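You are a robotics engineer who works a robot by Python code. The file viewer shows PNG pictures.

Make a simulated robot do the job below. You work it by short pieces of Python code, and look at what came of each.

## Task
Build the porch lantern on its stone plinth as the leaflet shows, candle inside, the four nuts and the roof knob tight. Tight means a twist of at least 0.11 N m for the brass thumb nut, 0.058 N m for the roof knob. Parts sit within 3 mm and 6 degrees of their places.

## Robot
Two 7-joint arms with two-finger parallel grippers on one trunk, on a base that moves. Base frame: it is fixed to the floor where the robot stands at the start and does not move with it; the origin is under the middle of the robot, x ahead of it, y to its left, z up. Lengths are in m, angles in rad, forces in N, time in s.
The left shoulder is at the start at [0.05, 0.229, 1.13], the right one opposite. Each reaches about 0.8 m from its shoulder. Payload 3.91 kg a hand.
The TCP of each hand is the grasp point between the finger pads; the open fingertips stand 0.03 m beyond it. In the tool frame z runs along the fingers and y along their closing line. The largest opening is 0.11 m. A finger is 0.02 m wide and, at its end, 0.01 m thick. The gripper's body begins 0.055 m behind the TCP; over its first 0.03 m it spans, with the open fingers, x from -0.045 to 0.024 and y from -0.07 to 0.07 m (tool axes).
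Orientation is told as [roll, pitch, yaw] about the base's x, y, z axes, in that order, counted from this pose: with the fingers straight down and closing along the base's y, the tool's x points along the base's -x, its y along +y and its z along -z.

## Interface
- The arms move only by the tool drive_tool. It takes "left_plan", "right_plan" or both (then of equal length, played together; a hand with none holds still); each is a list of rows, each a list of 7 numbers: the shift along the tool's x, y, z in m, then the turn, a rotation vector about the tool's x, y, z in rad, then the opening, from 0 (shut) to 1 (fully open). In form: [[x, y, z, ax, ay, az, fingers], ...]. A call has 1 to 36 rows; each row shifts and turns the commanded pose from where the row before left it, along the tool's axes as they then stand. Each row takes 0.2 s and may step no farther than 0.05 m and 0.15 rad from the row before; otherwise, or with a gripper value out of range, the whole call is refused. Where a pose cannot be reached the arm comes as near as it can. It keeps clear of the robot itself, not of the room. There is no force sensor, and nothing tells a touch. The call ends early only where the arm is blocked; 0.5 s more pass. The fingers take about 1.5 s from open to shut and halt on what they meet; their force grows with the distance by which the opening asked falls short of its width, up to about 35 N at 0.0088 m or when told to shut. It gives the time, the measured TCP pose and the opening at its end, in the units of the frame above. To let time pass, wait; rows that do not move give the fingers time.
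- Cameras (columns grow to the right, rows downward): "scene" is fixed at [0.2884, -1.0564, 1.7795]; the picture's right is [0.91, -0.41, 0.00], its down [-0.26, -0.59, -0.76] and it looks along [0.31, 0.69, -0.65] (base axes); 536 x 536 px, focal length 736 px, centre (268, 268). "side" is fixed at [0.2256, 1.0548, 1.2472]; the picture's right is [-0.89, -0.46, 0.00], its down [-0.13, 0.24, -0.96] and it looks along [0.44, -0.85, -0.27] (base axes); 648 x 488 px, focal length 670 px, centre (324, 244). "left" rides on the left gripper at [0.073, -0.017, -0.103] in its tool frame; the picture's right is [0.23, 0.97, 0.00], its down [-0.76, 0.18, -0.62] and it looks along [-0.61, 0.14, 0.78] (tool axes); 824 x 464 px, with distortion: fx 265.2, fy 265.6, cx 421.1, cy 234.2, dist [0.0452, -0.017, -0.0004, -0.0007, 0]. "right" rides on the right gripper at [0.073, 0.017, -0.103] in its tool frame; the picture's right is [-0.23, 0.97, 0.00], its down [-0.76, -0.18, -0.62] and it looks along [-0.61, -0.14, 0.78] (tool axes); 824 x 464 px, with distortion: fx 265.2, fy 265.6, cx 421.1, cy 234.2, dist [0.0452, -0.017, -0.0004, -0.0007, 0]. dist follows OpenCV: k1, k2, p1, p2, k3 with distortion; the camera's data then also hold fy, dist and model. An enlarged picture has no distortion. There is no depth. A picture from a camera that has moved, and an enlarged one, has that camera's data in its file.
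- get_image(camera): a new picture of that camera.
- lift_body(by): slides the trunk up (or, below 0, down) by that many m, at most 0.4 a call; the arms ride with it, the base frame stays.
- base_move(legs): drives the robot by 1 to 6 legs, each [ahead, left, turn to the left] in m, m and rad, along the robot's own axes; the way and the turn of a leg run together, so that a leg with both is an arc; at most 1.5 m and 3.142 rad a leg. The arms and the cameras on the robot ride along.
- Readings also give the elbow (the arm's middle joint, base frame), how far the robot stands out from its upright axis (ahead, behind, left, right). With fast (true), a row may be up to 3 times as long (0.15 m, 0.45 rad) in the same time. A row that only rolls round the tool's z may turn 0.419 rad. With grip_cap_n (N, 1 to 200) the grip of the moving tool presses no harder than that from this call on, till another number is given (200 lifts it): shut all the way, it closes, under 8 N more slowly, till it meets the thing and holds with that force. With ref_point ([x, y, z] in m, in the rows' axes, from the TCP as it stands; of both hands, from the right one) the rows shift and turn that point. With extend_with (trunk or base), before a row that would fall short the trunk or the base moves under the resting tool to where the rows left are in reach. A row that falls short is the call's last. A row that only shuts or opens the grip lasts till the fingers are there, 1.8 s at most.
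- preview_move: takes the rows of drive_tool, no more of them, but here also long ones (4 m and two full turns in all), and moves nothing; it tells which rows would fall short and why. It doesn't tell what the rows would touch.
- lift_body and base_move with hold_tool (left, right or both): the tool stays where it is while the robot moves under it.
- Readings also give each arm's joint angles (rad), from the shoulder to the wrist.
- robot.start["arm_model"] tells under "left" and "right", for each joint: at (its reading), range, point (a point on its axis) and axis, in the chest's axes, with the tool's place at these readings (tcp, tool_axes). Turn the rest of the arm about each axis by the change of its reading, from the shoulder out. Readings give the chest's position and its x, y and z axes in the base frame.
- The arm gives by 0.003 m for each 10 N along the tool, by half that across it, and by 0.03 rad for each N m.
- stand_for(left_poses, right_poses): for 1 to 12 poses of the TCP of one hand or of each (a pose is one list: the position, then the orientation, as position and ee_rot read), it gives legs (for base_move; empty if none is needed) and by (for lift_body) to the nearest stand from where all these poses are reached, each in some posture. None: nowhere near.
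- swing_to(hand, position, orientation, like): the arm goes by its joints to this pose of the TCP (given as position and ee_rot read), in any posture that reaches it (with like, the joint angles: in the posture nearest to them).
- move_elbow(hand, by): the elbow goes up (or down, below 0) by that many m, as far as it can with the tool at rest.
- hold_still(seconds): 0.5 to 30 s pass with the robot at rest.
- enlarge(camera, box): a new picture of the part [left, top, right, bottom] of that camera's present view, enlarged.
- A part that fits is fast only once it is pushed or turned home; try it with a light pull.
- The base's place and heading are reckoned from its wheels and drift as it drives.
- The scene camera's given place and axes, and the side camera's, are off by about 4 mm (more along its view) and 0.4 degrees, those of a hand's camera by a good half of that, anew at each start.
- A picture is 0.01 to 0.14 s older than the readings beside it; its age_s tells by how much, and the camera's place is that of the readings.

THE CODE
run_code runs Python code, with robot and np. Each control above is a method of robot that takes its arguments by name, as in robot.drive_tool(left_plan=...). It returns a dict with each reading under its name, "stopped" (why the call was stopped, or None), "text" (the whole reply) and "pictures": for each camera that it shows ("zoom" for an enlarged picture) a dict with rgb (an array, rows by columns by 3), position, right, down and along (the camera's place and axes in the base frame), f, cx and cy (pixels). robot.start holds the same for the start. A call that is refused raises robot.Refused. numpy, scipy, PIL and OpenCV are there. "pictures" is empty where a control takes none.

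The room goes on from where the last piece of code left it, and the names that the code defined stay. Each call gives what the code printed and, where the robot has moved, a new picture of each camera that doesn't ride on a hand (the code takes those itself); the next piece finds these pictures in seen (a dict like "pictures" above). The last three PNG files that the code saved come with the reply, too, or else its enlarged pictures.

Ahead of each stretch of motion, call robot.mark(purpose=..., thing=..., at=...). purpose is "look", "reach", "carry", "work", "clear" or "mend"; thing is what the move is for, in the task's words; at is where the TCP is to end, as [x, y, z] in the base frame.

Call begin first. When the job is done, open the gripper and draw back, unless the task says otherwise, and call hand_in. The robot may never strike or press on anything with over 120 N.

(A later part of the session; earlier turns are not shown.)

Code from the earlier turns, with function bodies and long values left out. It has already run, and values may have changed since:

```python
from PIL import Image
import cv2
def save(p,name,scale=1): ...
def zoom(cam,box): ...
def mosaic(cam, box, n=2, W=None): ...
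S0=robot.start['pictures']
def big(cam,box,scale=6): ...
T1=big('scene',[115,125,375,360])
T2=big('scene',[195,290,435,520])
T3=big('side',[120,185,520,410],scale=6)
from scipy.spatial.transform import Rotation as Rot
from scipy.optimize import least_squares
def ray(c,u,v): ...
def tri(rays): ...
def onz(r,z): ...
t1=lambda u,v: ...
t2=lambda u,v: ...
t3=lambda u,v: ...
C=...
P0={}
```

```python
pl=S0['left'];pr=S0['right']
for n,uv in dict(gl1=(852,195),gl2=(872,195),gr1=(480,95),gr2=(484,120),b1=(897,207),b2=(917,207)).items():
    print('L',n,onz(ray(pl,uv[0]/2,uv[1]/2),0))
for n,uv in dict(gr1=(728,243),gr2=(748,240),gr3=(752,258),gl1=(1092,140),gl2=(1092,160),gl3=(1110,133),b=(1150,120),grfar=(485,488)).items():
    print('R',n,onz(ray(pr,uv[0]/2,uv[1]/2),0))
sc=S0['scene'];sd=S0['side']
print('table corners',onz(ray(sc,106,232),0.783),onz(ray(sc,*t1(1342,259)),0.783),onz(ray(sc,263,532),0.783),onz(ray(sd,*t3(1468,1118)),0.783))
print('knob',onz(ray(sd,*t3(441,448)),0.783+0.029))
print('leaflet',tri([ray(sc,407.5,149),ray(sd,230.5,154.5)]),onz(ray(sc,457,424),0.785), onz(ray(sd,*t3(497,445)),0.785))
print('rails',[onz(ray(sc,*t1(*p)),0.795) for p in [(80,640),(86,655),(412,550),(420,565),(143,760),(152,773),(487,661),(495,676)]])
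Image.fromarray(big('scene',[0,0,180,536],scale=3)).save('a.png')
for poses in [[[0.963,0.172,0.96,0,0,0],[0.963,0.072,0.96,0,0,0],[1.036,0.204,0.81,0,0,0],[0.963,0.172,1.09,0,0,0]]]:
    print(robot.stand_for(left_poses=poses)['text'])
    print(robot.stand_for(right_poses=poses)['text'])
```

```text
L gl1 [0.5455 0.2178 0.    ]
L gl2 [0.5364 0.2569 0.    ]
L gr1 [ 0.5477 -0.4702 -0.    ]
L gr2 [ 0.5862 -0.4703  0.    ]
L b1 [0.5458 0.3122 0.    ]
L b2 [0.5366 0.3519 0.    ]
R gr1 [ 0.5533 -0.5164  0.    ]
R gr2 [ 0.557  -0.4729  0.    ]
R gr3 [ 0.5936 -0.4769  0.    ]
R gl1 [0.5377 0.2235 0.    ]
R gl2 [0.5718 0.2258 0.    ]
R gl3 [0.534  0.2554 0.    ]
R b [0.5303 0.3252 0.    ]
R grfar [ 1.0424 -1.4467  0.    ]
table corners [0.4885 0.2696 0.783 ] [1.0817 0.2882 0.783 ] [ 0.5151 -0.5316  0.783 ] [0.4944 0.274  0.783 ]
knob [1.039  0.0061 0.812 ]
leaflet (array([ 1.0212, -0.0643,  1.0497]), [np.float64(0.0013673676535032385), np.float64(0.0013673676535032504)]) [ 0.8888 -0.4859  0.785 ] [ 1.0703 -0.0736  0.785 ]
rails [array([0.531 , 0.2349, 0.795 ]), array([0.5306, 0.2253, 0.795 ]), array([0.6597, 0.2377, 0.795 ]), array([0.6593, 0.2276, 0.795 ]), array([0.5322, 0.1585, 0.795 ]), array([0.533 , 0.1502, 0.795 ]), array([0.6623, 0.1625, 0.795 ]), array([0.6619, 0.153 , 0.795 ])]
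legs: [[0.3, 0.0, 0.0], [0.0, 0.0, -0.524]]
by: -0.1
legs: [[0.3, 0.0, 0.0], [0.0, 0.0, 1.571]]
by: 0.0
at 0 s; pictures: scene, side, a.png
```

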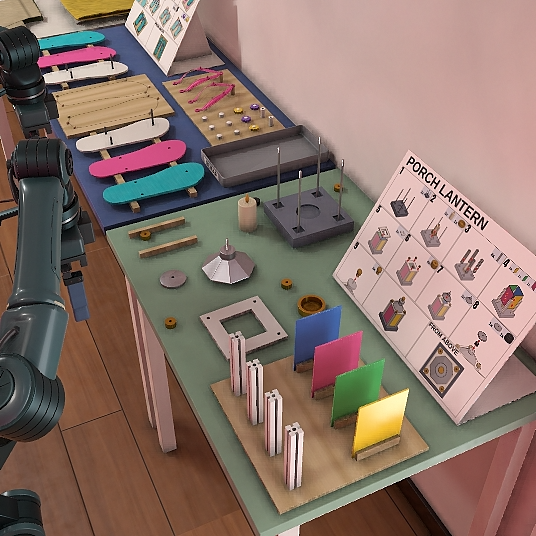

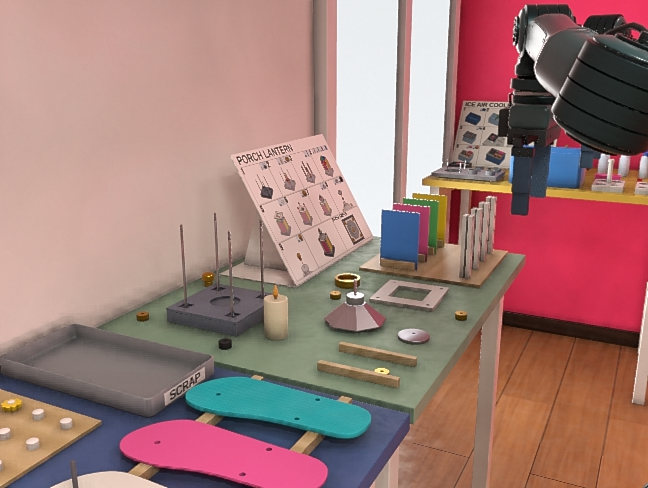

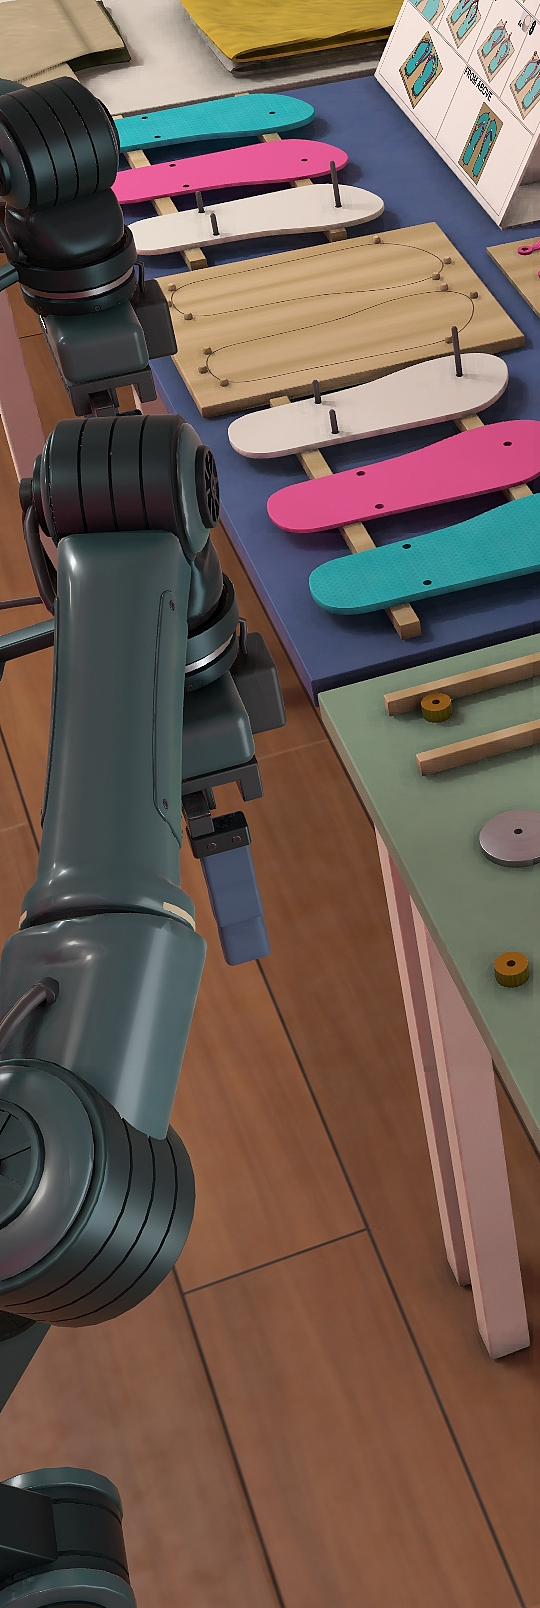

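```python
Image.fromarray(big('scene',[360,400,536,536],scale=6)).save('a.png')
Image.fromarray(big('side',[480,0,648,225],scale=6)).save('b.png')
Image.fromarray(big('scene',[0,20,120,330],scale=6)).save('c.png')
```

```text
at 0 s; pictures: a.png, b.png, c.png
```

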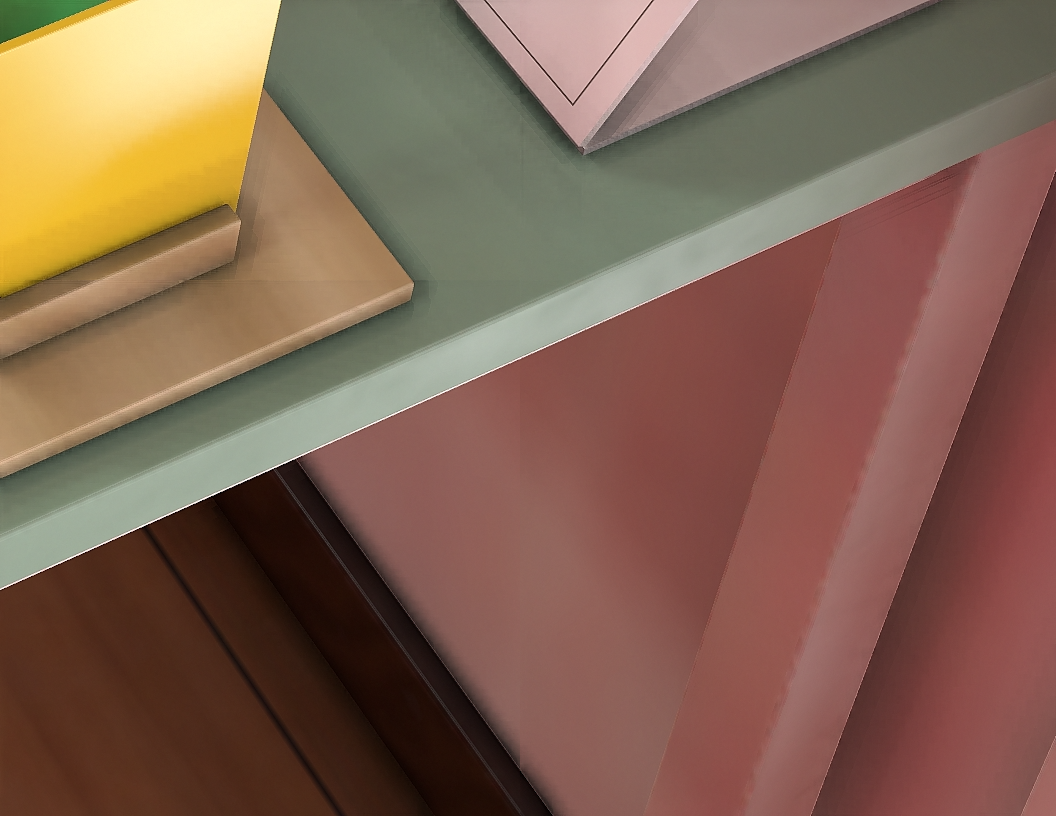

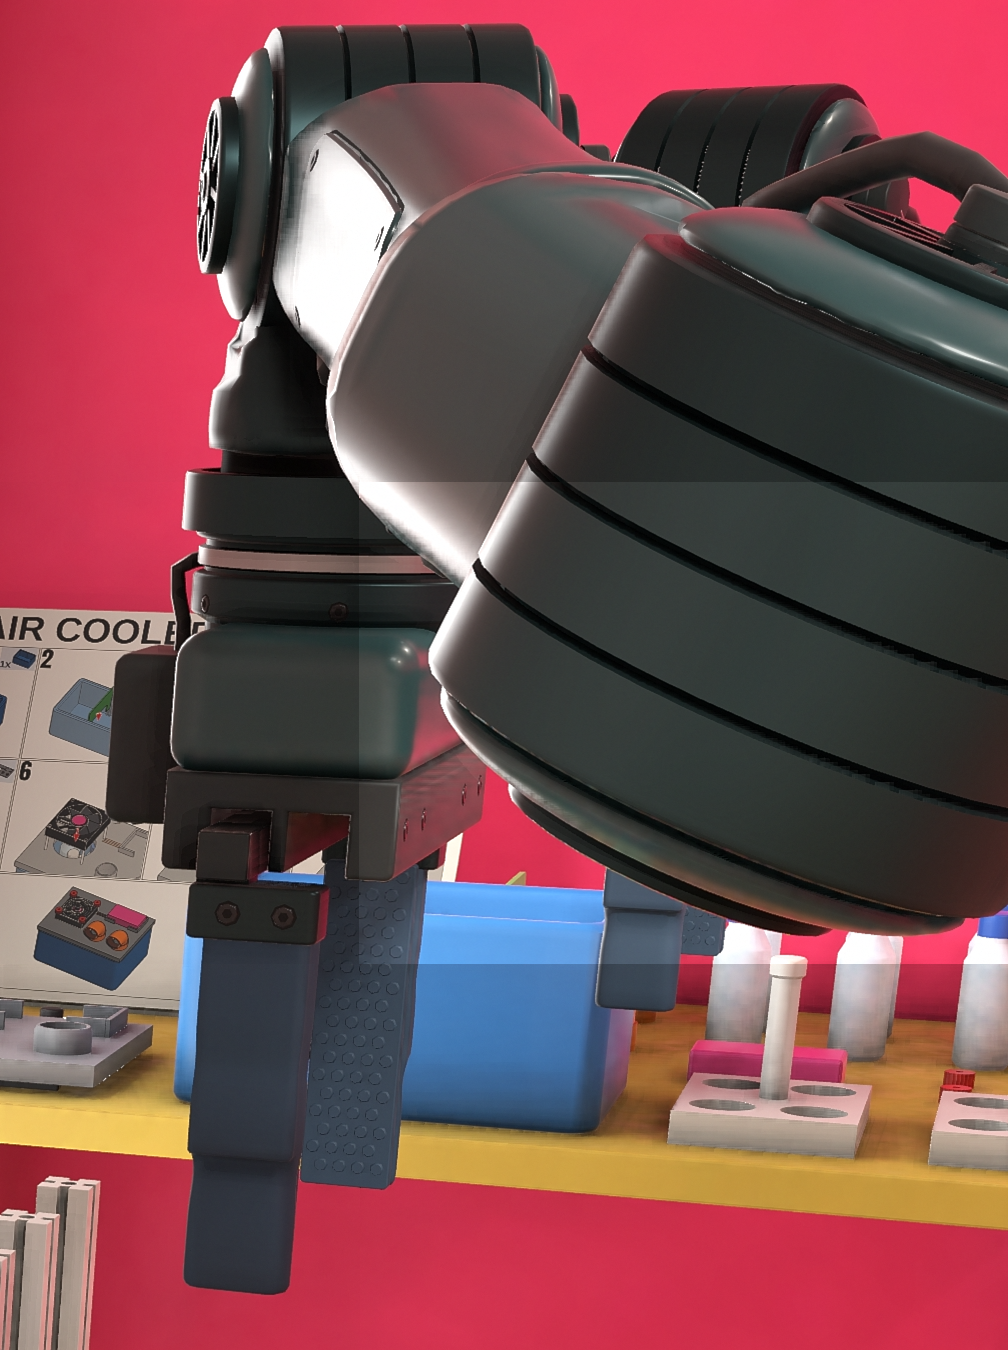

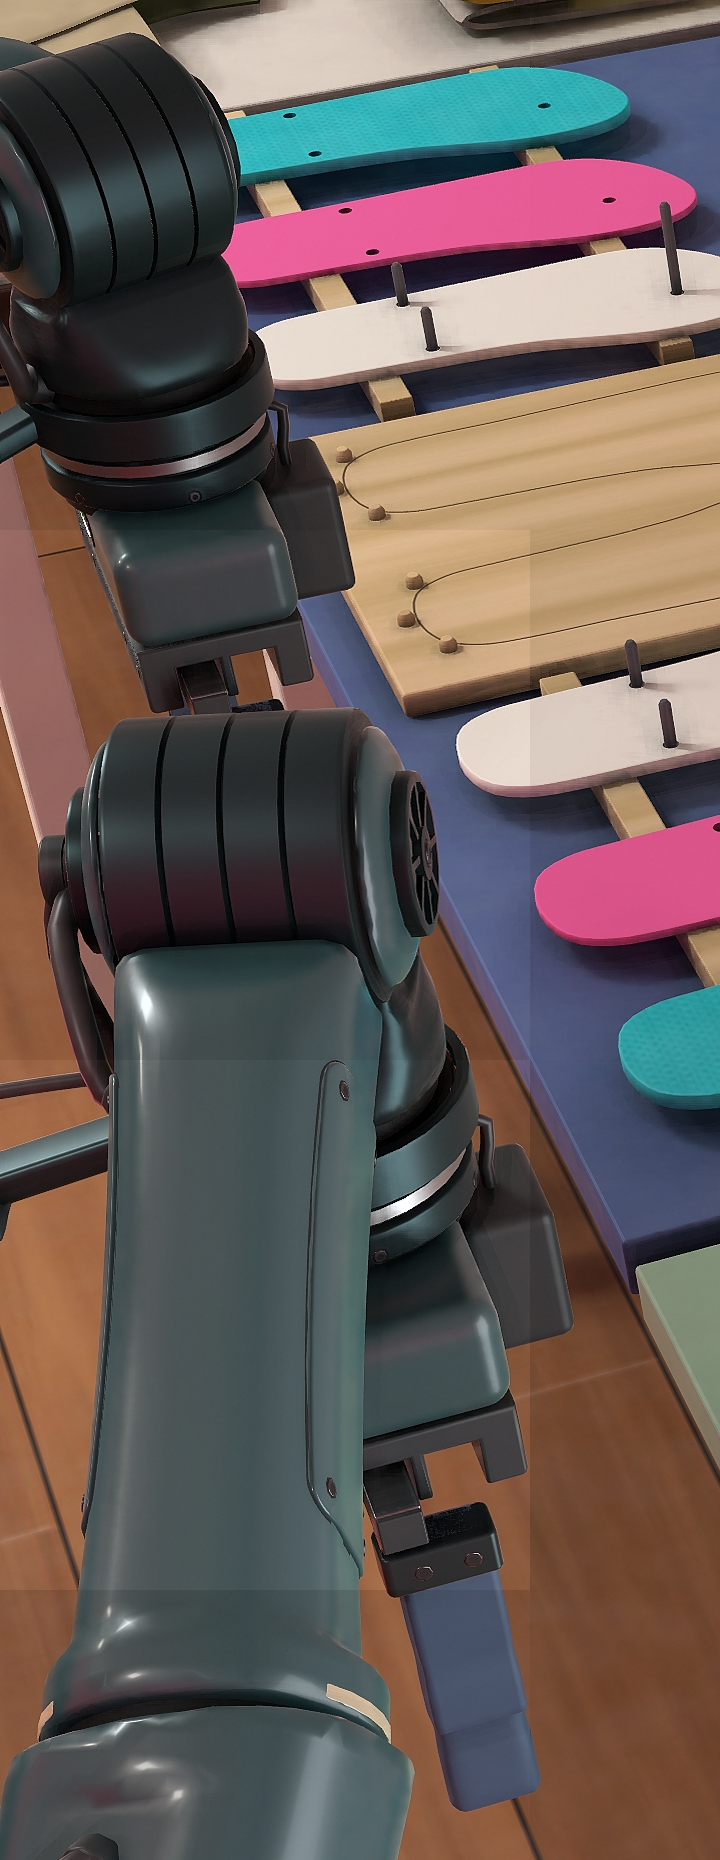

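```python
for p in [(215,497),(430,815)]:
    print('skirt bottom',onz(ray(sc,p[0]/6+360,p[1]/6+400),0))
R0=np.diag([-1.,1,-1])
def RofE(e): return Rot.from_euler('xyz',e).as_matrix()@R0
def EofR(R): return Rot.from_matrix(R@R0).as_euler('xyz')
pL=np.array(robot.start['left_position']);RL=RofE(robot.start['left_ee_rot'])
def toolray(c,u,v,p,R):
    o,d=ray(c,u,v);return R.T@(o-p),R.T@d
def onx(r,x):
    o,d=r;return o+d*(x-o[0])/d[0]
for uv in [(432,480),(1250,608),(303,615),(1367,750),(330,645),(1350,765),(62,927),(1480,927)]:
    print(uv,onx(toolray(pl,uv[0]/2,uv[1]/2,pL,RL),0.024))
print(toolray(pl,421,234,pL,RL))
AM=robot.start['arm_model']
def fk(q,side='left'):
    m=AM[side];R=np.eye(3);t=np.zeros(3);pts=[];axs=[]
    for i in range(7):
        a=np.array(m['axis'][i]);a=a/np.linalg.norm(a);p=np.array(m['point'][i])
        pts.append(R@p+t);axs.append(R@a)
        Ri=Rot.from_rotvec(a*(q[i]-m['at'][i])).as_matrix()
        t=t+R@(p-Ri@p);R=R@Ri
    return R@np.array(m['tcp'])+t,R@np.array(m['tool_axes']).T,np.array(pts),np.array(axs)
p,R,pts,axs=fk(robot.start['left_joint angles']);print(p,R,pts)
p,R,pts,axs=fk([0,0,0,0,0,0,0]);print(p,R,pts,axs)
p,R,pts,axs=fk([0,0,0,0,0,0,0],'right');print(p,R,pts,axs)
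```

```text
skirt bottom [ 1.0895 -0.1343  0.    ]
skirt bottom [ 1.0909 -0.309   0.    ]
(432, 480) [ 0.024  -0.0541 -0.0544]
(1250, 608) [ 0.024   0.0554 -0.0535]
(303, 615) [ 0.024  -0.0542 -0.073 ]
(1367, 750) [ 0.024   0.0575 -0.0731]
(330, 645) [ 0.024  -0.0505 -0.0754]
(1350, 765) [ 0.024   0.0534 -0.0752]
(62, 927) [ 0.024  -0.0527 -0.0953]
(1480, 927) [ 0.024   0.056  -0.0896]
(array([ 0.0738, -0.017 , -0.1024]), array([-0.6078,  0.1399,  0.7817]))
[ 0.3848  0.1597 -0.0496] [[-1.     -0.0012 -0.0004]
 [-0.0012  1.     -0.0004]
 [ 0.0004 -0.0004 -1.    ]] [[0.05   0.1646 0.    ]
 [0.05   0.229  0.    ]
 [0.1127 0.2941 0.0221]
 [0.2715 0.4317 0.0799]
 [0.3196 0.3496 0.1038]
 [0.3849 0.1598 0.1404]
 [0.3849 0.1598 0.0854]]
[ 0.05    0.2289 -0.8001] [[-1.     -0.0001  0.0001]
 [-0.0001  1.     -0.0001]
 [-0.0001 -0.0001 -1.    ]] [[ 0.05    0.1646  0.    ]
 [ 0.05    0.229   0.    ]
 [ 0.05    0.229  -0.093 ]
 [ 0.0699  0.229  -0.31  ]
 [ 0.05    0.229  -0.4061]
 [ 0.05    0.229  -0.6101]
 [ 0.05    0.2289 -0.6651]] [[ 0.     -1.      0.    ]
 [ 1.      0.      0.    ]
 [-0.0001  0.0001  1.    ]
 [ 0.     -1.      0.0001]
 [-0.0001  0.0001  1.    ]
 [ 0.0001 -1.      0.0001]
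 [-0.0001  0.0001  1.    ]]
[ 0.05   -0.2289 -0.7999] [[-1.      0.      0.0002]
 [ 0.      1.     -0.    ]
 [-0.0002 -0.     -1.    ]] [[ 0.05   -0.1646  0.    ]
 [ 0.05   -0.229   0.    ]
 [ 0.05   -0.229  -0.0931]
 [ 0.0701 -0.229  -0.31  ]
 [ 0.0501 -0.229  -0.4059]
 [ 0.0501 -0.2289 -0.6099]
 [ 0.0501 -0.2289 -0.6649]] [[ 0.     -1.      0.    ]
 [-1.      0.     -0.    ]
 [ 0.0001 -0.     -1.    ]
 [ 0.     -1.     -0.    ]
 [ 0.0001  0.     -1.    ]
 [ 0.     -1.      0.    ]
 [ 0.0002 -0.     -1.    ]]
at 0 s; pictures: none, as the robot has not moved
```

```python
z=zoom('left',[220,130,460,265]);print({k:v for k,v in z.items() if k!='rgb'},z['rgb'].shape);save(z,'a.png')
z=zoom('left',[0,130,137.3,207.3]);print({k:v for k,v in z.items() if k!='rgb'},z['rgb'].shape);save(z,'b.png')
z=zoom('right',[440,190,577.3,267.3]);print({k:v for k,v in z.items() if k!='rgb'},z['rgb'].shape);save(z,'c.png')
r=robot.get_image(camera='left');print(r['text']);print(r.keys())
```

```text
{'position': array([0.312 , 0.1432, 1.1838]), 'right': array([-0.2288,  0.9734, -0.0006]), 'down': array([0.7603, 0.179 , 0.6244]), 'along': array([ 0.608 ,  0.1424, -0.7811]), 'f': 910.2, 'cx': 683.1, 'cy': 354.3, 'age_s': 0.097} (460, 824, 3)
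{'position': array([0.312 , 0.1432, 1.1838]), 'right': array([-0.2288,  0.9734, -0.0006]), 'down': array([0.7603, 0.179 , 0.6244]), 'along': array([ 0.608 ,  0.1424, -0.7811]), 'f': 1511.7, 'cx': 2391.3, 'cy': 598.4, 'age_s': 0.097} (460, 824, 3)
{'position': array([ 0.2805, -0.2021,  1.1905]), 'right': array([ 0.2263,  0.974 , -0.0011]), 'down': array([ 0.7616, -0.1762,  0.6236]), 'along': array([ 0.6073, -0.142 , -0.7818]), 'f': 1581.0, 'cx': -104.5, 'cy': 262.6, 'age_s': 0.107} (460, 824, 3)
taken
dict_keys(['stopped', 'text', 'taken', 'pictures'])
at 0 s; pictures: a.png, b.png, c.png
```

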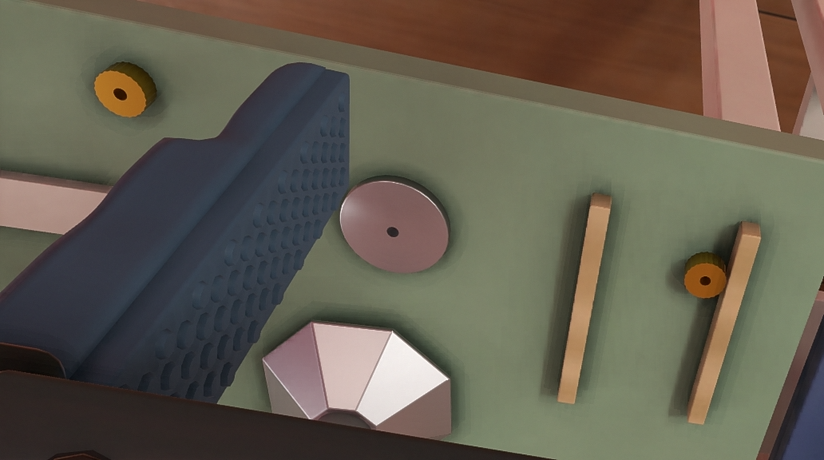

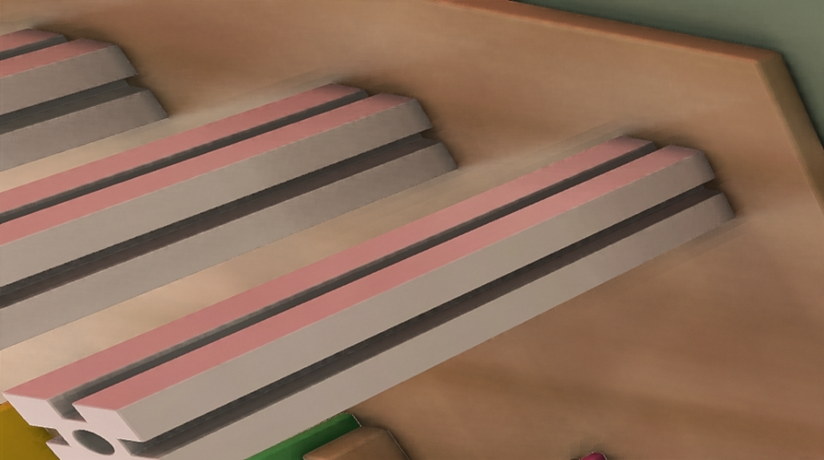

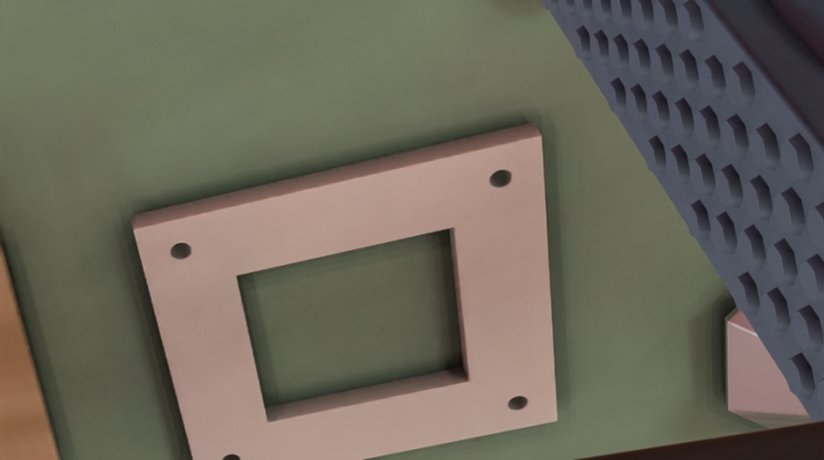

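```python
def proj(c,P):
    P=np.atleast_2d(P)-c['position']
    x=P@c['right'];y=P@c['down'];w=P@c['along'];x=x/w;y=y/w
    if 'dist' in c:
        k1,k2,p1,p2,k3=c['dist'];r2=x*x+y*y;s=1+k1*r2+k2*r2*r2+k3*r2**3
        x,y=x*s+2*p1*x*y+p2*(r2+2*x*x),y*s+p1*(r2+2*y*y)+2*p2*x*y
    return np.stack([c['cx']+c['f']*x,c['cy']+c.get('fy',c['f'])*y],-1)
START={}
def look0(cam,P,base,scale=6):
    H,W=base['rgb'].shape[:2];u,v=proj(base,P)[0];tw,th=W/scale,H/scale
    x0=np.clip(u-tw/2,0,W-tw);y0=np.clip(v-th/2,0,H-th)
    return zoom(cam,[x0,y0,x0+tw,y0+th])
for k in ['nut1','nut2','disc','post1']: START['L'+k]=look0('left',P0[k],pl)
for k in ['nut1','fh1','post1','post3']: START['R'+k]=look0('right',P0[k],pr)
T3b=big('side',[120,185,520,410],scale=6)
LOG=[]
def rec(r):
    global ST
    ST={k:(np.array(v) if isinstance(v,(list,tuple)) else v) for k,v in r.items() if k!='pictures'}
    LOG.append(ST)
    if r['stopped']: print('STOPPED',r['stopped'])
    return r
robot.mark(purpose='reach',thing='candle cup',at=[0.6,-0.24,1.18])
r=rec(robot.lift_body(by=0.1))
r=rec(robot.base_move(legs=[[0.21,0.0,-0.785]]));print(r['text'])
```

```text
clock: 4.4
left_position: [0.5731, -0.2332, 1.1813]
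left_ee_rot: [0.0, -0.002, -0.769]
left_grip_width: 0.1099
left_joint angles: [1.911, 0.773, -1.501, 1.974, -1.222, 1.752, -1.901]
left_elbow: [0.6805, 0.0422, 1.308]
right_position: [0.2877, -0.4815, 1.186]
right_ee_rot: [0.002, -0.001, -0.773]
right_grip_width: 0.1102
right_joint angles: [1.592, 0.932, -1.065, 2.103, -1.274, 2.009, -1.902]
right_elbow: [0.037, -0.5851, 1.2448]
trunk travel left (down, up): [-0.45, 0.053]
robot x, y, heading: [0.1836, -0.0757, -0.774]
stands out: [0.429, 0.295, 0.491, 0.536]
chest position: [0.1866, -0.0791, 1.2299]
chest axes: [[0.7168, -0.6973, 0.0005], [0.6973, 0.7168, 0.0001], [-0.0004, 0.0003, 1.0]]
at 4 s; pictures: scene, side, 104_zoom.png, 105_zoom.png, 106_zoom.png
```

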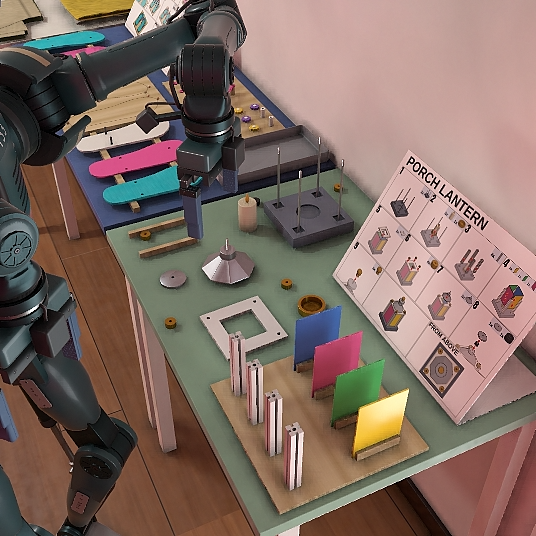

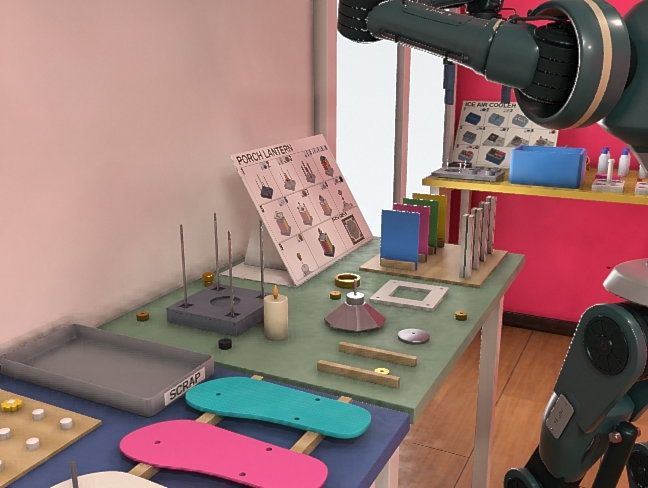

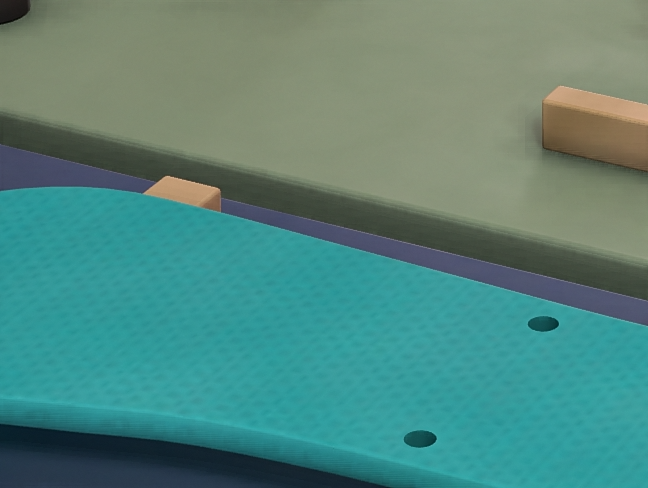

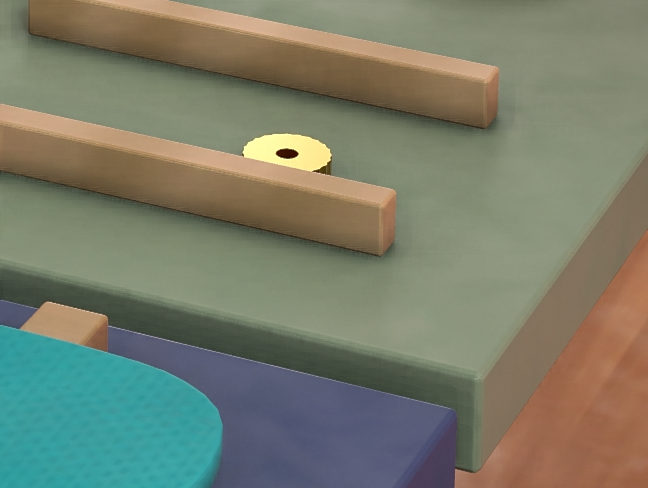

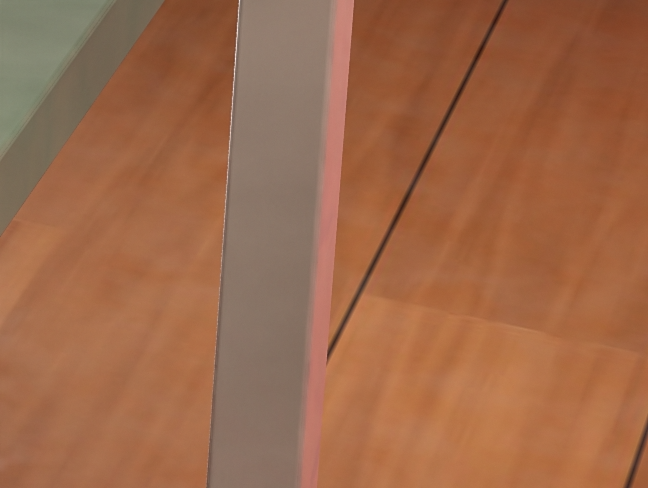

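```python
def Rz(a): return Rot.from_rotvec([0,0,a]).as_matrix()
def Ryaw(a): return Rz(a)@R0
LIM=np.array(AM['left']['range'])
def ik(pw,Rw,chest,Rc,q0,wq=0.01):
    p=Rc.T@(np.array(pw)-chest);R=Rc.T@Rw;q0=np.array(q0,float)
    def f(q):
        a,B,_,_=fk(q)
        return np.r_[(a-p)*10,Rot.from_matrix(B@R.T).as_rotvec()*3,(q-q0)*wq]
    s=least_squares(f,np.clip(q0,LIM[:,0]+.031,LIM[:,1]-.031),bounds=(LIM[:,0]+.03,LIM[:,1]-.03))
    a,B,pts,_=fk(s.x)
    return s.x,np.linalg.norm(a-p),np.linalg.norm(Rot.from_matrix(B@R.T).as_rotvec()),chest+pts@Rc.T
q0=ST['left_joint angles']
Rc=Rz(-0.774);chest=np.array([0.303,-0.088,1.23])
T=dict(cup=(0.791,-0.14,0.815,0),cupin=(0.913,0.121,0.845,0),candle=(0.783,0.157,0.865,0),post1=(0.582,-0.277,0.93,0),post4=(0.586,-0.481,0.93,0),post4up=(0.586,-0.481,1.0,0),
 rodBup=(0.962,0.172,1.11,0),rodB=(0.962,0.172,0.95,0),yel=(0.735,-0.48,0.925,0),blue=(0.731,-0.277,0.925,0),frame=(0.65,-0.13,0.815,0),nut1=(0.565,0.214,0.815,1.57),nut2=(0.528,-0.067,0.815,0),nut2up=(0.55,-0.067,0.86,0),nut3=(0.778,-0.057,0.815,0),nut4=(1.036,0.204,0.815,-0.45),knob=(1.039,0.006,0.83,0),disc=(0.574,0.055,0.815,0),roof=(0.69,0.04,0.86,0),spacer=(0.835,0.232,0.815,0),top=(0.913,0.121,1.07,0))
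for k,t in T.items():
    q,e,er,pts=ik(t[:3],Ryaw(t[3]),chest,Rc,q0)
    print(k.ljust(8),q.round(2),round(e*1000,1),round(er,3),'elbow',pts[3].round(2))
Image.fromarray(big('scene',[0,0,260,536],scale=3)).save('a.png')
Image.fromarray(big('side',[400,0,648,488],scale=3)).save('b.png')
p=robot.get_image(camera='left')['pictures']['left'];save(p,'c.png',2)
R=RofE(ST['left_ee_rot']);print(R.T@(p['position']-ST['left_position']),R.T@p['right'],R.T@p['down'],R.T@p['along'])
print(RL.T@(pl['position']-pL),RL.T@pl['right'],RL.T@pl['down'],RL.T@pl['along'])
```

```text
cup      [ 1.22  1.05 -1.88  1.8  -1.92  1.03 -1.49] 0.0 0.0 elbow [0.79 0.11 1.17]
cupin    [ 1.39  1.6  -2.05  1.55 -1.54  0.91 -2.44] 0.0 0.0 elbow [0.72 0.26 1.22]
candle   [ 1.43  2.01 -2.13  2.04 -1.86  0.94 -2.26] 0.0 0.0 elbow [0.62 0.33 1.24]
post1    [ 1.35  0.49 -1.73  2.07 -1.87  1.44 -0.75] 0.0 0.0 elbow [ 0.79 -0.06  1.17]
post4    [ 1.45 -0.09 -1.78  1.1  -1.59  1.34 -1.16] 0.0 0.0 elbow [ 0.68 -0.21  1.19]
post4up  [ 1.58 -0.06 -1.73  1.17 -1.5   1.43 -1.14] 0.0 0.0 elbow [ 0.69 -0.2   1.23]
rodBup   [ 1.8   1.74 -1.52  1.43 -1.65  1.83 -2.68] 0.0 0.0 elbow [0.69 0.28 1.22]
rodB     [ 1.59  1.72 -1.88  1.41 -1.53  1.29 -2.68] 0.0 0.0 elbow [0.69 0.28 1.22]
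yel      [ 1.43 -0.01 -1.77  0.74 -1.52  1.34 -1.61] 0.0 0.0 elbow [ 0.7  -0.19  1.18]
blue     [ 1.43  0.71 -1.76  1.8  -1.74  1.32 -1.25] 0.0 0.0 elbow [0.81 0.   1.19]
frame    [ 1.04  0.99 -1.86  2.17 -2.27  1.18 -1.  ] 0.0 0.0 elbow [0.79 0.11 1.13]
nut1     [ 1.    2.09 -2.54  2.29 -2.83  0.45  0.07] 16.3 0.039 elbow [0.6  0.33 1.29]
nut2     [ 0.75  0.91 -1.94  2.43 -2.69  1.39 -0.63] 0.0 0.0 elbow [0.76 0.11 1.08]
nut2up   [ 0.49  1.   -1.49  2.48 -2.56  1.53 -0.88] 16.9 0.021 elbow [0.74 0.16 1.07]
nut3     [ 1.22  1.29 -1.97  1.97 -2.01  0.95 -1.52] 0.0 0.0 elbow [0.77 0.18 1.19]
nut4     [ 0.72  1.43 -1.39  1.12 -1.57  0.87 -2.97] 46.8 0.201 elbow [0.74 0.23 1.18]
knob     [ 1.17  1.03 -1.72  0.77 -1.35  1.08 -2.67] 0.0 0.0 elbow [0.79 0.11 1.16]
disc     [-1.03  1.2  -0.23  2.47 -2.83  1.12 -1.31] 0.1 0.0 elbow [0.63 0.31 1.15]
roof     [ 1.34  1.72 -2.21  2.39 -2.26  0.99 -1.5 ] 0.0 0.0 elbow [0.69 0.28 1.23]
spacer   [ 1.46  1.89 -2.29  1.63 -1.58  0.74 -2.63] 0.0 0.0 elbow [0.65 0.31 1.23]
top      [ 1.75  1.82 -1.61  1.74 -1.59  1.71 -2.44] 0.0 0.0 elbow [0.67 0.3  1.22]
[ 0.0739 -0.0165 -0.1029] [0.2253 0.9743 0.0005] [-0.7613  0.1764 -0.624 ] [-0.6079  0.1402  0.7815]
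[ 0.0738 -0.017  -0.1024] [0.2269 0.9739 0.0016] [-0.7607  0.1781 -0.6242] [-0.6083  0.1404  0.7812]
at 4 s; pictures: a.png, b.png, c.png
```

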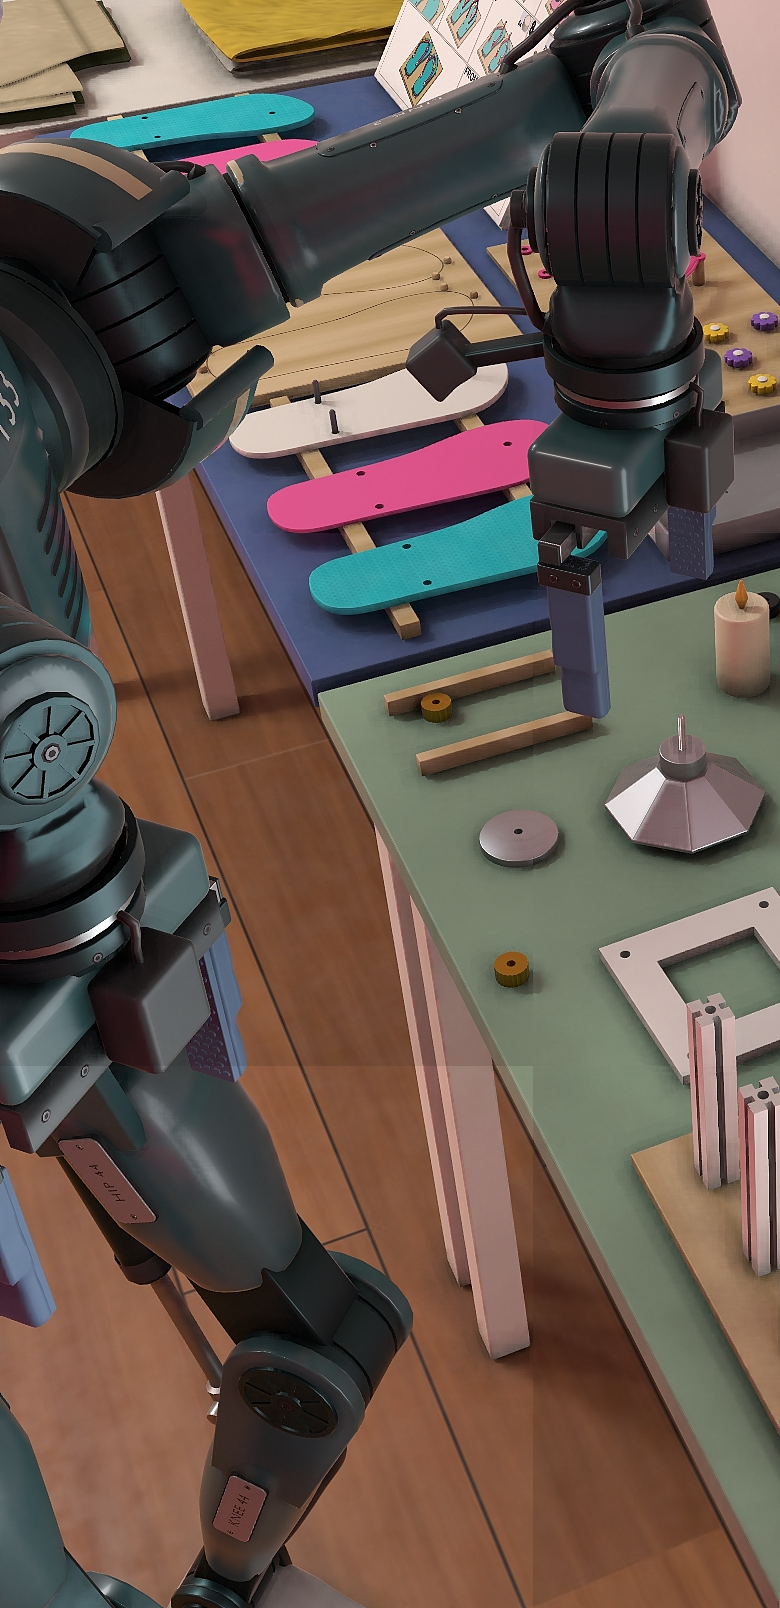

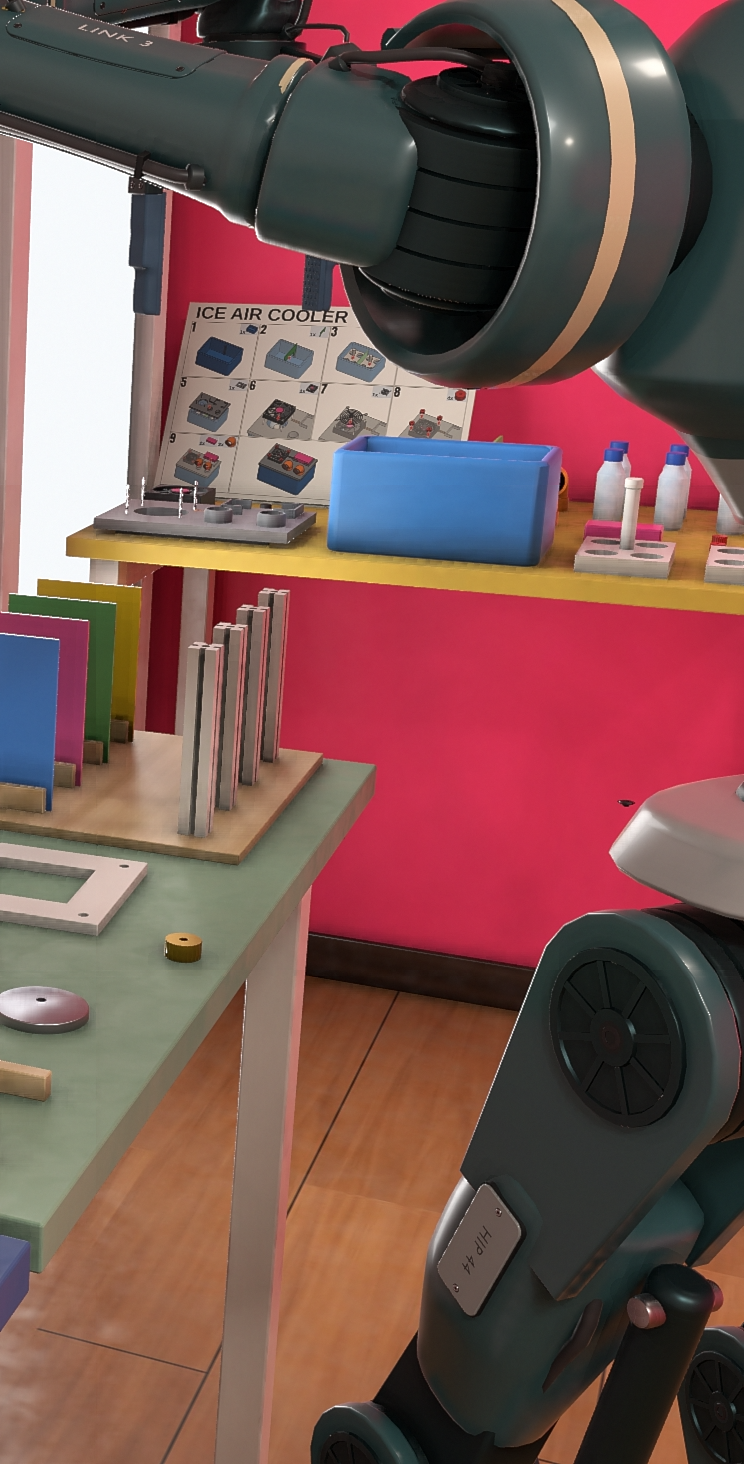

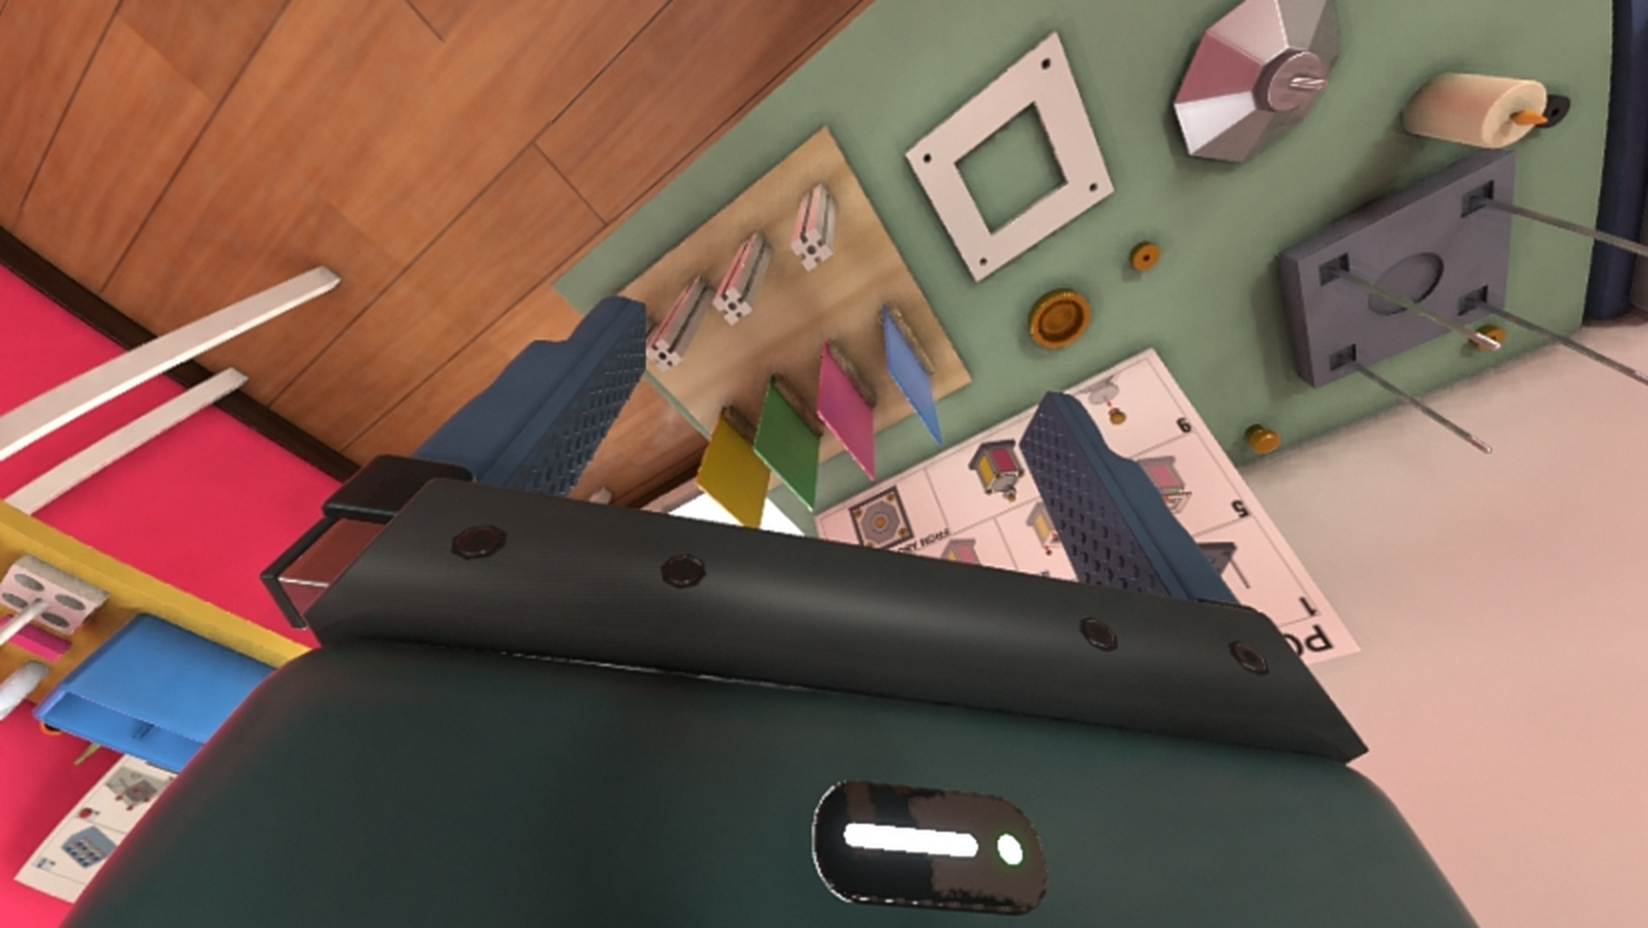

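```python
from scipy.ndimage import map_coordinates, gaussian_filter
import copy
CAL={'scene':np.zeros(6),'side':np.zeros(6),'left':np.zeros(6),'right':np.zeros(6)}  # corrections in the camera's own axes: shift, rotvec
def Rcam(c):
    M=np.stack([c['right'],c['down'],c['along']],1);U,_,V=np.linalg.svd(M);return U@V
def corr(c,x,T=None):
    R=Rcam(c);p=c['position']+R@x[:3];R=R@Rot.from_rotvec(x[3:]).as_matrix()
    if T is not None:
        Q=Rot.from_rotvec(T[3:]).as_matrix();p=Q@(p-PIV)+PIV+T[:3];R=Q@R
    d=dict(c);d.update(position=p,right=R[:,0],down=R[:,1],along=R[:,2]);return d
PIV=np.array([0.8,0,0.9])
STAND=np.zeros(6)   # readings -> world
def cal(c):
    n=c['name'];return corr(c,CAL[n],c.get('T',STAND) if n in('left','right') else None)
BASE={}
def base(cam):
    if cam in('scene','side'): b=dict(S0[cam])
    else:
        key=(cam,len(LOG))
        if key not in BASE: BASE[key]=robot.get_image(camera=cam)['pictures'][cam]
        b=dict(BASE[key])
    b['name']=cam;return b
def look(cam,P,scale=6):
    b=base(cam);H,W=b['rgb'].shape[:2];u,v=proj(cal(b),P)[0];tw,th=W/scale,H/scale
    if not(0<u<W and 0<v<H): return None
    x0=np.clip(u-tw/2,0,W-tw);y0=np.clip(v-th/2,0,H-th)
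    z=zoom(cam,[x0,y0,x0+tw,y0+th]);z['name']=cam;z['log']=len(LOG)-1;return z
def samp(img,uv):
    return np.stack([map_coordinates(img[...,k],[uv[...,1]-.5,uv[...,0]-.5],order=1,mode='nearest') for k in range(3)],-1)
def edges(c,P,Tn,rng=5,minG=2.0,img=None):
    if img is None:
        if '_s' not in c: c['_s']=gaussian_filter(c['rgb'].astype(np.float32),(0.7,0.7,0))
        img=c['_s']
    uv=proj(c,P);t=proj(c,P+Tn*1e-4)-uv;t/=np.linalg.norm(t,axis=1)[:,None]+1e-12;n=np.stack([-t[:,1],t[:,0]],1)
    s=np.arange(-rng-1,rng+1.01,0.25)
    pr=sum(samp(img,uv[:,None]+n[:,None]*s[None,:,None]+t[:,None]*k) for k in(-1,0,1))/3
    g=np.linalg.norm(pr[:,4:]-pr[:,:-4],axis=2);ss=s[2:-2]
    w=g*np.exp(-0.5*(ss/(rng*1.0))**2)
    i=w.argmax(1);out=np.zeros(len(P));G=np.zeros(len(P))
    for j in range(len(P)):
        k=i[j]
        while 0<k<len(ss)-1 and (g[j,k+1]>g[j,k] or g[j,k-1]>g[j,k]): k+=1 if g[j,k+1]>g[j,k] else -1
        lo,hi=max(k-4,0),min(k+5,len(ss));ww=np.clip(g[j,lo:hi]-0.6*g[j,k],0,None)+1e-9
        out[j]=(ww*ss[lo:hi]).sum()/ww.sum();G[j]=g[j,k] if 0<k<len(ss)-1 else 0
    H,W=img.shape[:2];ok=(G>minG)&(uv[:,0]>3)&(uv[:,0]<W-3)&(uv[:,1]>3)&(uv[:,1]<H-3)
    return uv+n*out[:,None],n,ok
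def circ(C,r,a0=0,a1=2*np.pi,n=40,R=np.eye(3)):
    a=np.linspace(a0,a1,n,endpoint=False)+(a1-a0)/n/2
    return C+r*np.stack([np.cos(a),np.sin(a),0*a],1)@R.T,np.stack([-np.sin(a),np.cos(a),0*a],1)@R.T
def seg(A,B,n=12,m=0.1):
    A=np.array(A,float);B=np.array(B,float);t=np.linspace(m,1-m,n)[:,None];d=(B-A)/np.linalg.norm(B-A)
    return A+(B-A)*t,np.tile(d,(n,1))
def cat(L): return np.vstack([l[0] for l in L]),np.vstack([l[1] for l in L])
def efit(model,x0,views,rngs=(8,4,2.5),prior=None,minG=2.0):
    x=np.array(x0,float);x00=x.copy()
    for rng in rngs:
        E=[edges(c,*model(x,c),rng=rng,minG=minG) for c in views]
        def f(y):
            o=[(((proj(c,model(y,c)[0])-e)*n).sum(1))[ok] for c,(e,n,ok) in zip(views,E)]
            if prior is not None: o.append((y-x00)/np.array(prior)*0.4)
            return np.concatenate(o)
        s=least_squares(f,x,loss='soft_l1' if rng>3 else 'cauchy',f_scale=0.6,x_scale=1e-3);x=s.x
    r=f(x);return x,float(np.median(abs(r))),float(np.mean(abs(r)<1))
def crop(c,P,half,size=300,pts=None,label=None,marks=None):
    uv=proj(c,P)[0];s=size/(2*half)
    A=np.array([[s,0,size/2-.5-s*(uv[0]-.5)],[0,s,size/2-.5-s*(uv[1]-.5)]])
    im=cv2.warpAffine(c['rgb'].astype(np.uint8),A,(size,size),flags=cv2.INTER_CUBIC)
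    for Q,col in((pts,(0,255,0)),(marks,(0,255,255))):
        if Q is not None:
            for q in (proj(c,Q)-uv)*s+size/2-.5:
                if abs(q).max()<5000: cv2.circle(im,(int(q[0]*16),int(q[1]*16)),14,col,-1,cv2.LINE_AA,4)
    if label: cv2.putText(im,label,(4,16),0,0.5,(255,255,0),1,cv2.LINE_AA)
    return im
def cropm(c,P,halfm,size=300,**k):
    return crop(c,P,halfm*c['f']/((np.array(P)-c['position'])@c['along']),size,**k)
def sheet(ims,name,cols=6):
    h,w=ims[0].shape[:2];rows=(len(ims)+cols-1)//cols;o=np.zeros((rows*h,min(cols,len(ims))*w,3),np.uint8)
    for i,m in enumerate(ims): o[i//cols*h:(i//cols+1)*h,i%cols*w:(i%cols+1)*w]=m
    Image.fromarray(o).save(name)
def findhole(c,P,r,search=0.008,ro=None):
    # coarse search by template score, then edge fit, in the horizontal plane of P
    P=np.array(P,float);g=np.arange(-search,search+1e-9,0.0004);X,Y=np.meshgrid(g,g);Cs=P+np.stack([X.ravel(),Y.ravel(),0*X.ravel()],1)
    img=gaussian_filter(c['rgb'].astype(np.float32),(0.7,0.7,0));d=0.0005
    ring=circ(np.zeros(3),1,n=20)[0]
    def sc_(r):
        a=samp(img,proj(c,(Cs[:,None]+ring[None]*(r-d)).reshape(-1,3))).reshape(len(Cs),20,3);b=samp(img,proj(c,(Cs[:,None]+ring[None]*(r+d)).reshape(-1,3))).reshape(len(Cs),20,3)
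        return a,b
    a,b=sc_(r);D=(b-a).sum(2);S=(np.sign(D)*np.sqrt(abs(D))).mean(1)
    if ro:
        a,b=sc_(ro);S=S+np.sqrt(np.linalg.norm(a-b,axis=2)*1.5).mean(1)
    C=Cs[S.argmax()]
    m=lambda x,c:circ(np.r_[x[:2],P[2]],x[2])
    x,med,fr=efit(m,[C[0],C[1],r],[c],rngs=(3,2))
    return np.r_[x[:2],P[2]],x[2],med,fr,m(x,c)[0]
LM={k:P0[k].copy() for k in ['nut1','nut2','nut3','nut4','fh1','fh2','fh3','disc','spacer','post1','post2','post3','post4']}
LM['fh4']=LM['fh1']+LM['fh3']-LM['fh2']
HR={k:(0.003 if k[:3] in('nut',) else 0.0033) for k in LM}
OBS=[]
def observe(cam,names,search=0.008,tag=None,pics=None):
    ims=[];new=[]
    for k in names:
        z=look(cam,LM[k]) if pics is None else pics[k]
        if z is None: continue
        c=cal(z);C,r,med,fr,pts=findhole(c,LM[k],HR[k],search)
        o=dict(k=k,cam={a:b for a,b in z.items() if a not in('rgb','_s')},uv=proj(c,C)[0],tag=tag,q=(med,fr));new.append(o)
        print(cam,k,((C-LM[k])[:2]*1000).round(2),'r',round(r*1000,2),round(med,2),round(fr,2))
        ims.append(cropm(c,C,0.008,200,pts=pts[::2],label=cam+' '+k))
    return new,ims
n1,i1=observe('scene',['nut1','nut2','nut3','nut4','fh1','fh2','fh3','disc','post1','post2','post3','post4'],0.004)
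n2,i2=observe('side',['nut1','nut2','nut3','nut4','fh1','fh2','fh3','fh4','disc','spacer'],0.007)
n3,i3=observe('left',['nut3','fh1','fh2','fh3','fh4','spacer','post1','post2','post3'],0.015,tag='s1')
sheet(i1+i2+i3,'a.png',8)
```

```text
scene nut1 [-2.28 -1.75] r 2.76 0.03 1.0
scene nut2 [-1.3  -0.82] r 2.79 0.05 1.0
scene nut3 [-1.42 -1.11] r 2.77 0.06 1.0
scene nut4 [-1.64 -1.6 ] r 2.75 0.08 1.0
scene fh1 [-1.23 -0.75] r 3.33 0.12 1.0
scene fh2 [-1.08 -1.09] r 3.33 0.08 1.0
scene fh3 [-0.74 -0.68] r 3.32 0.1 1.0
scene disc [-1.62 -1.37] r 2.89 0.05 1.0
scene post1 [-0.64 -0.53] r 3.02 0.08 1.0
scene post2 [-0.56 -0.66] r 3.02 0.08 1.0
scene post3 [-0.44 -0.4 ] r 3.04 0.08 1.0
scene post4 [-0.07 -0.21] r 3.03 0.1 1.0
side nut1 [ 2.18 -1.13] r 2.7 0.03 1.0
side nut2 [ 0.75 -0.42] r 2.63 0.07 1.0
side nut3 [ 0.98 -1.05] r 2.6 0.09 1.0
side nut4 [ 2.16 -1.18] r 2.66 0.06 1.0
side fh1 [ 0.82 -1.13] r 3.16 0.14 1.0
side fh2 [ 1.08 -0.95] r 3.21 0.08 1.0
side fh3 [ 0.5  -0.09] r 3.16 0.13 1.0
side fh4 [ 0.43 -0.55] r 3.17 0.1 1.0
side disc [ 1.5  -1.07] r 2.79 0.04 1.0
side spacer [ 1.8  -1.08] r 2.88 0.12 1.0
left nut3 [ 0.7  14.32] r 2.8 0.03 1.0
left fh1 [ 2.06 10.3 ] r 3.24 0.14 1.0
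left fh2 [ 1.78 12.55] r 3.27 0.08 1.0
left fh3 [ 4.48 13.65] r 3.24 0.12 1.0
left fh4 [ 4.76 11.3 ] r 3.22 0.12 1.0
left spacer [-2.16  3.24] r 3.68 0.35 0.86
left post1 [ 6.66 12.1 ] r 3.01 0.06 1.0
left post2 [ 8.25 12.62] r 3.0 0.08 1.0
left post3 [10.06 13.85] r 2.99 0.06 1.0
at 4 s; pictures: a.png
```

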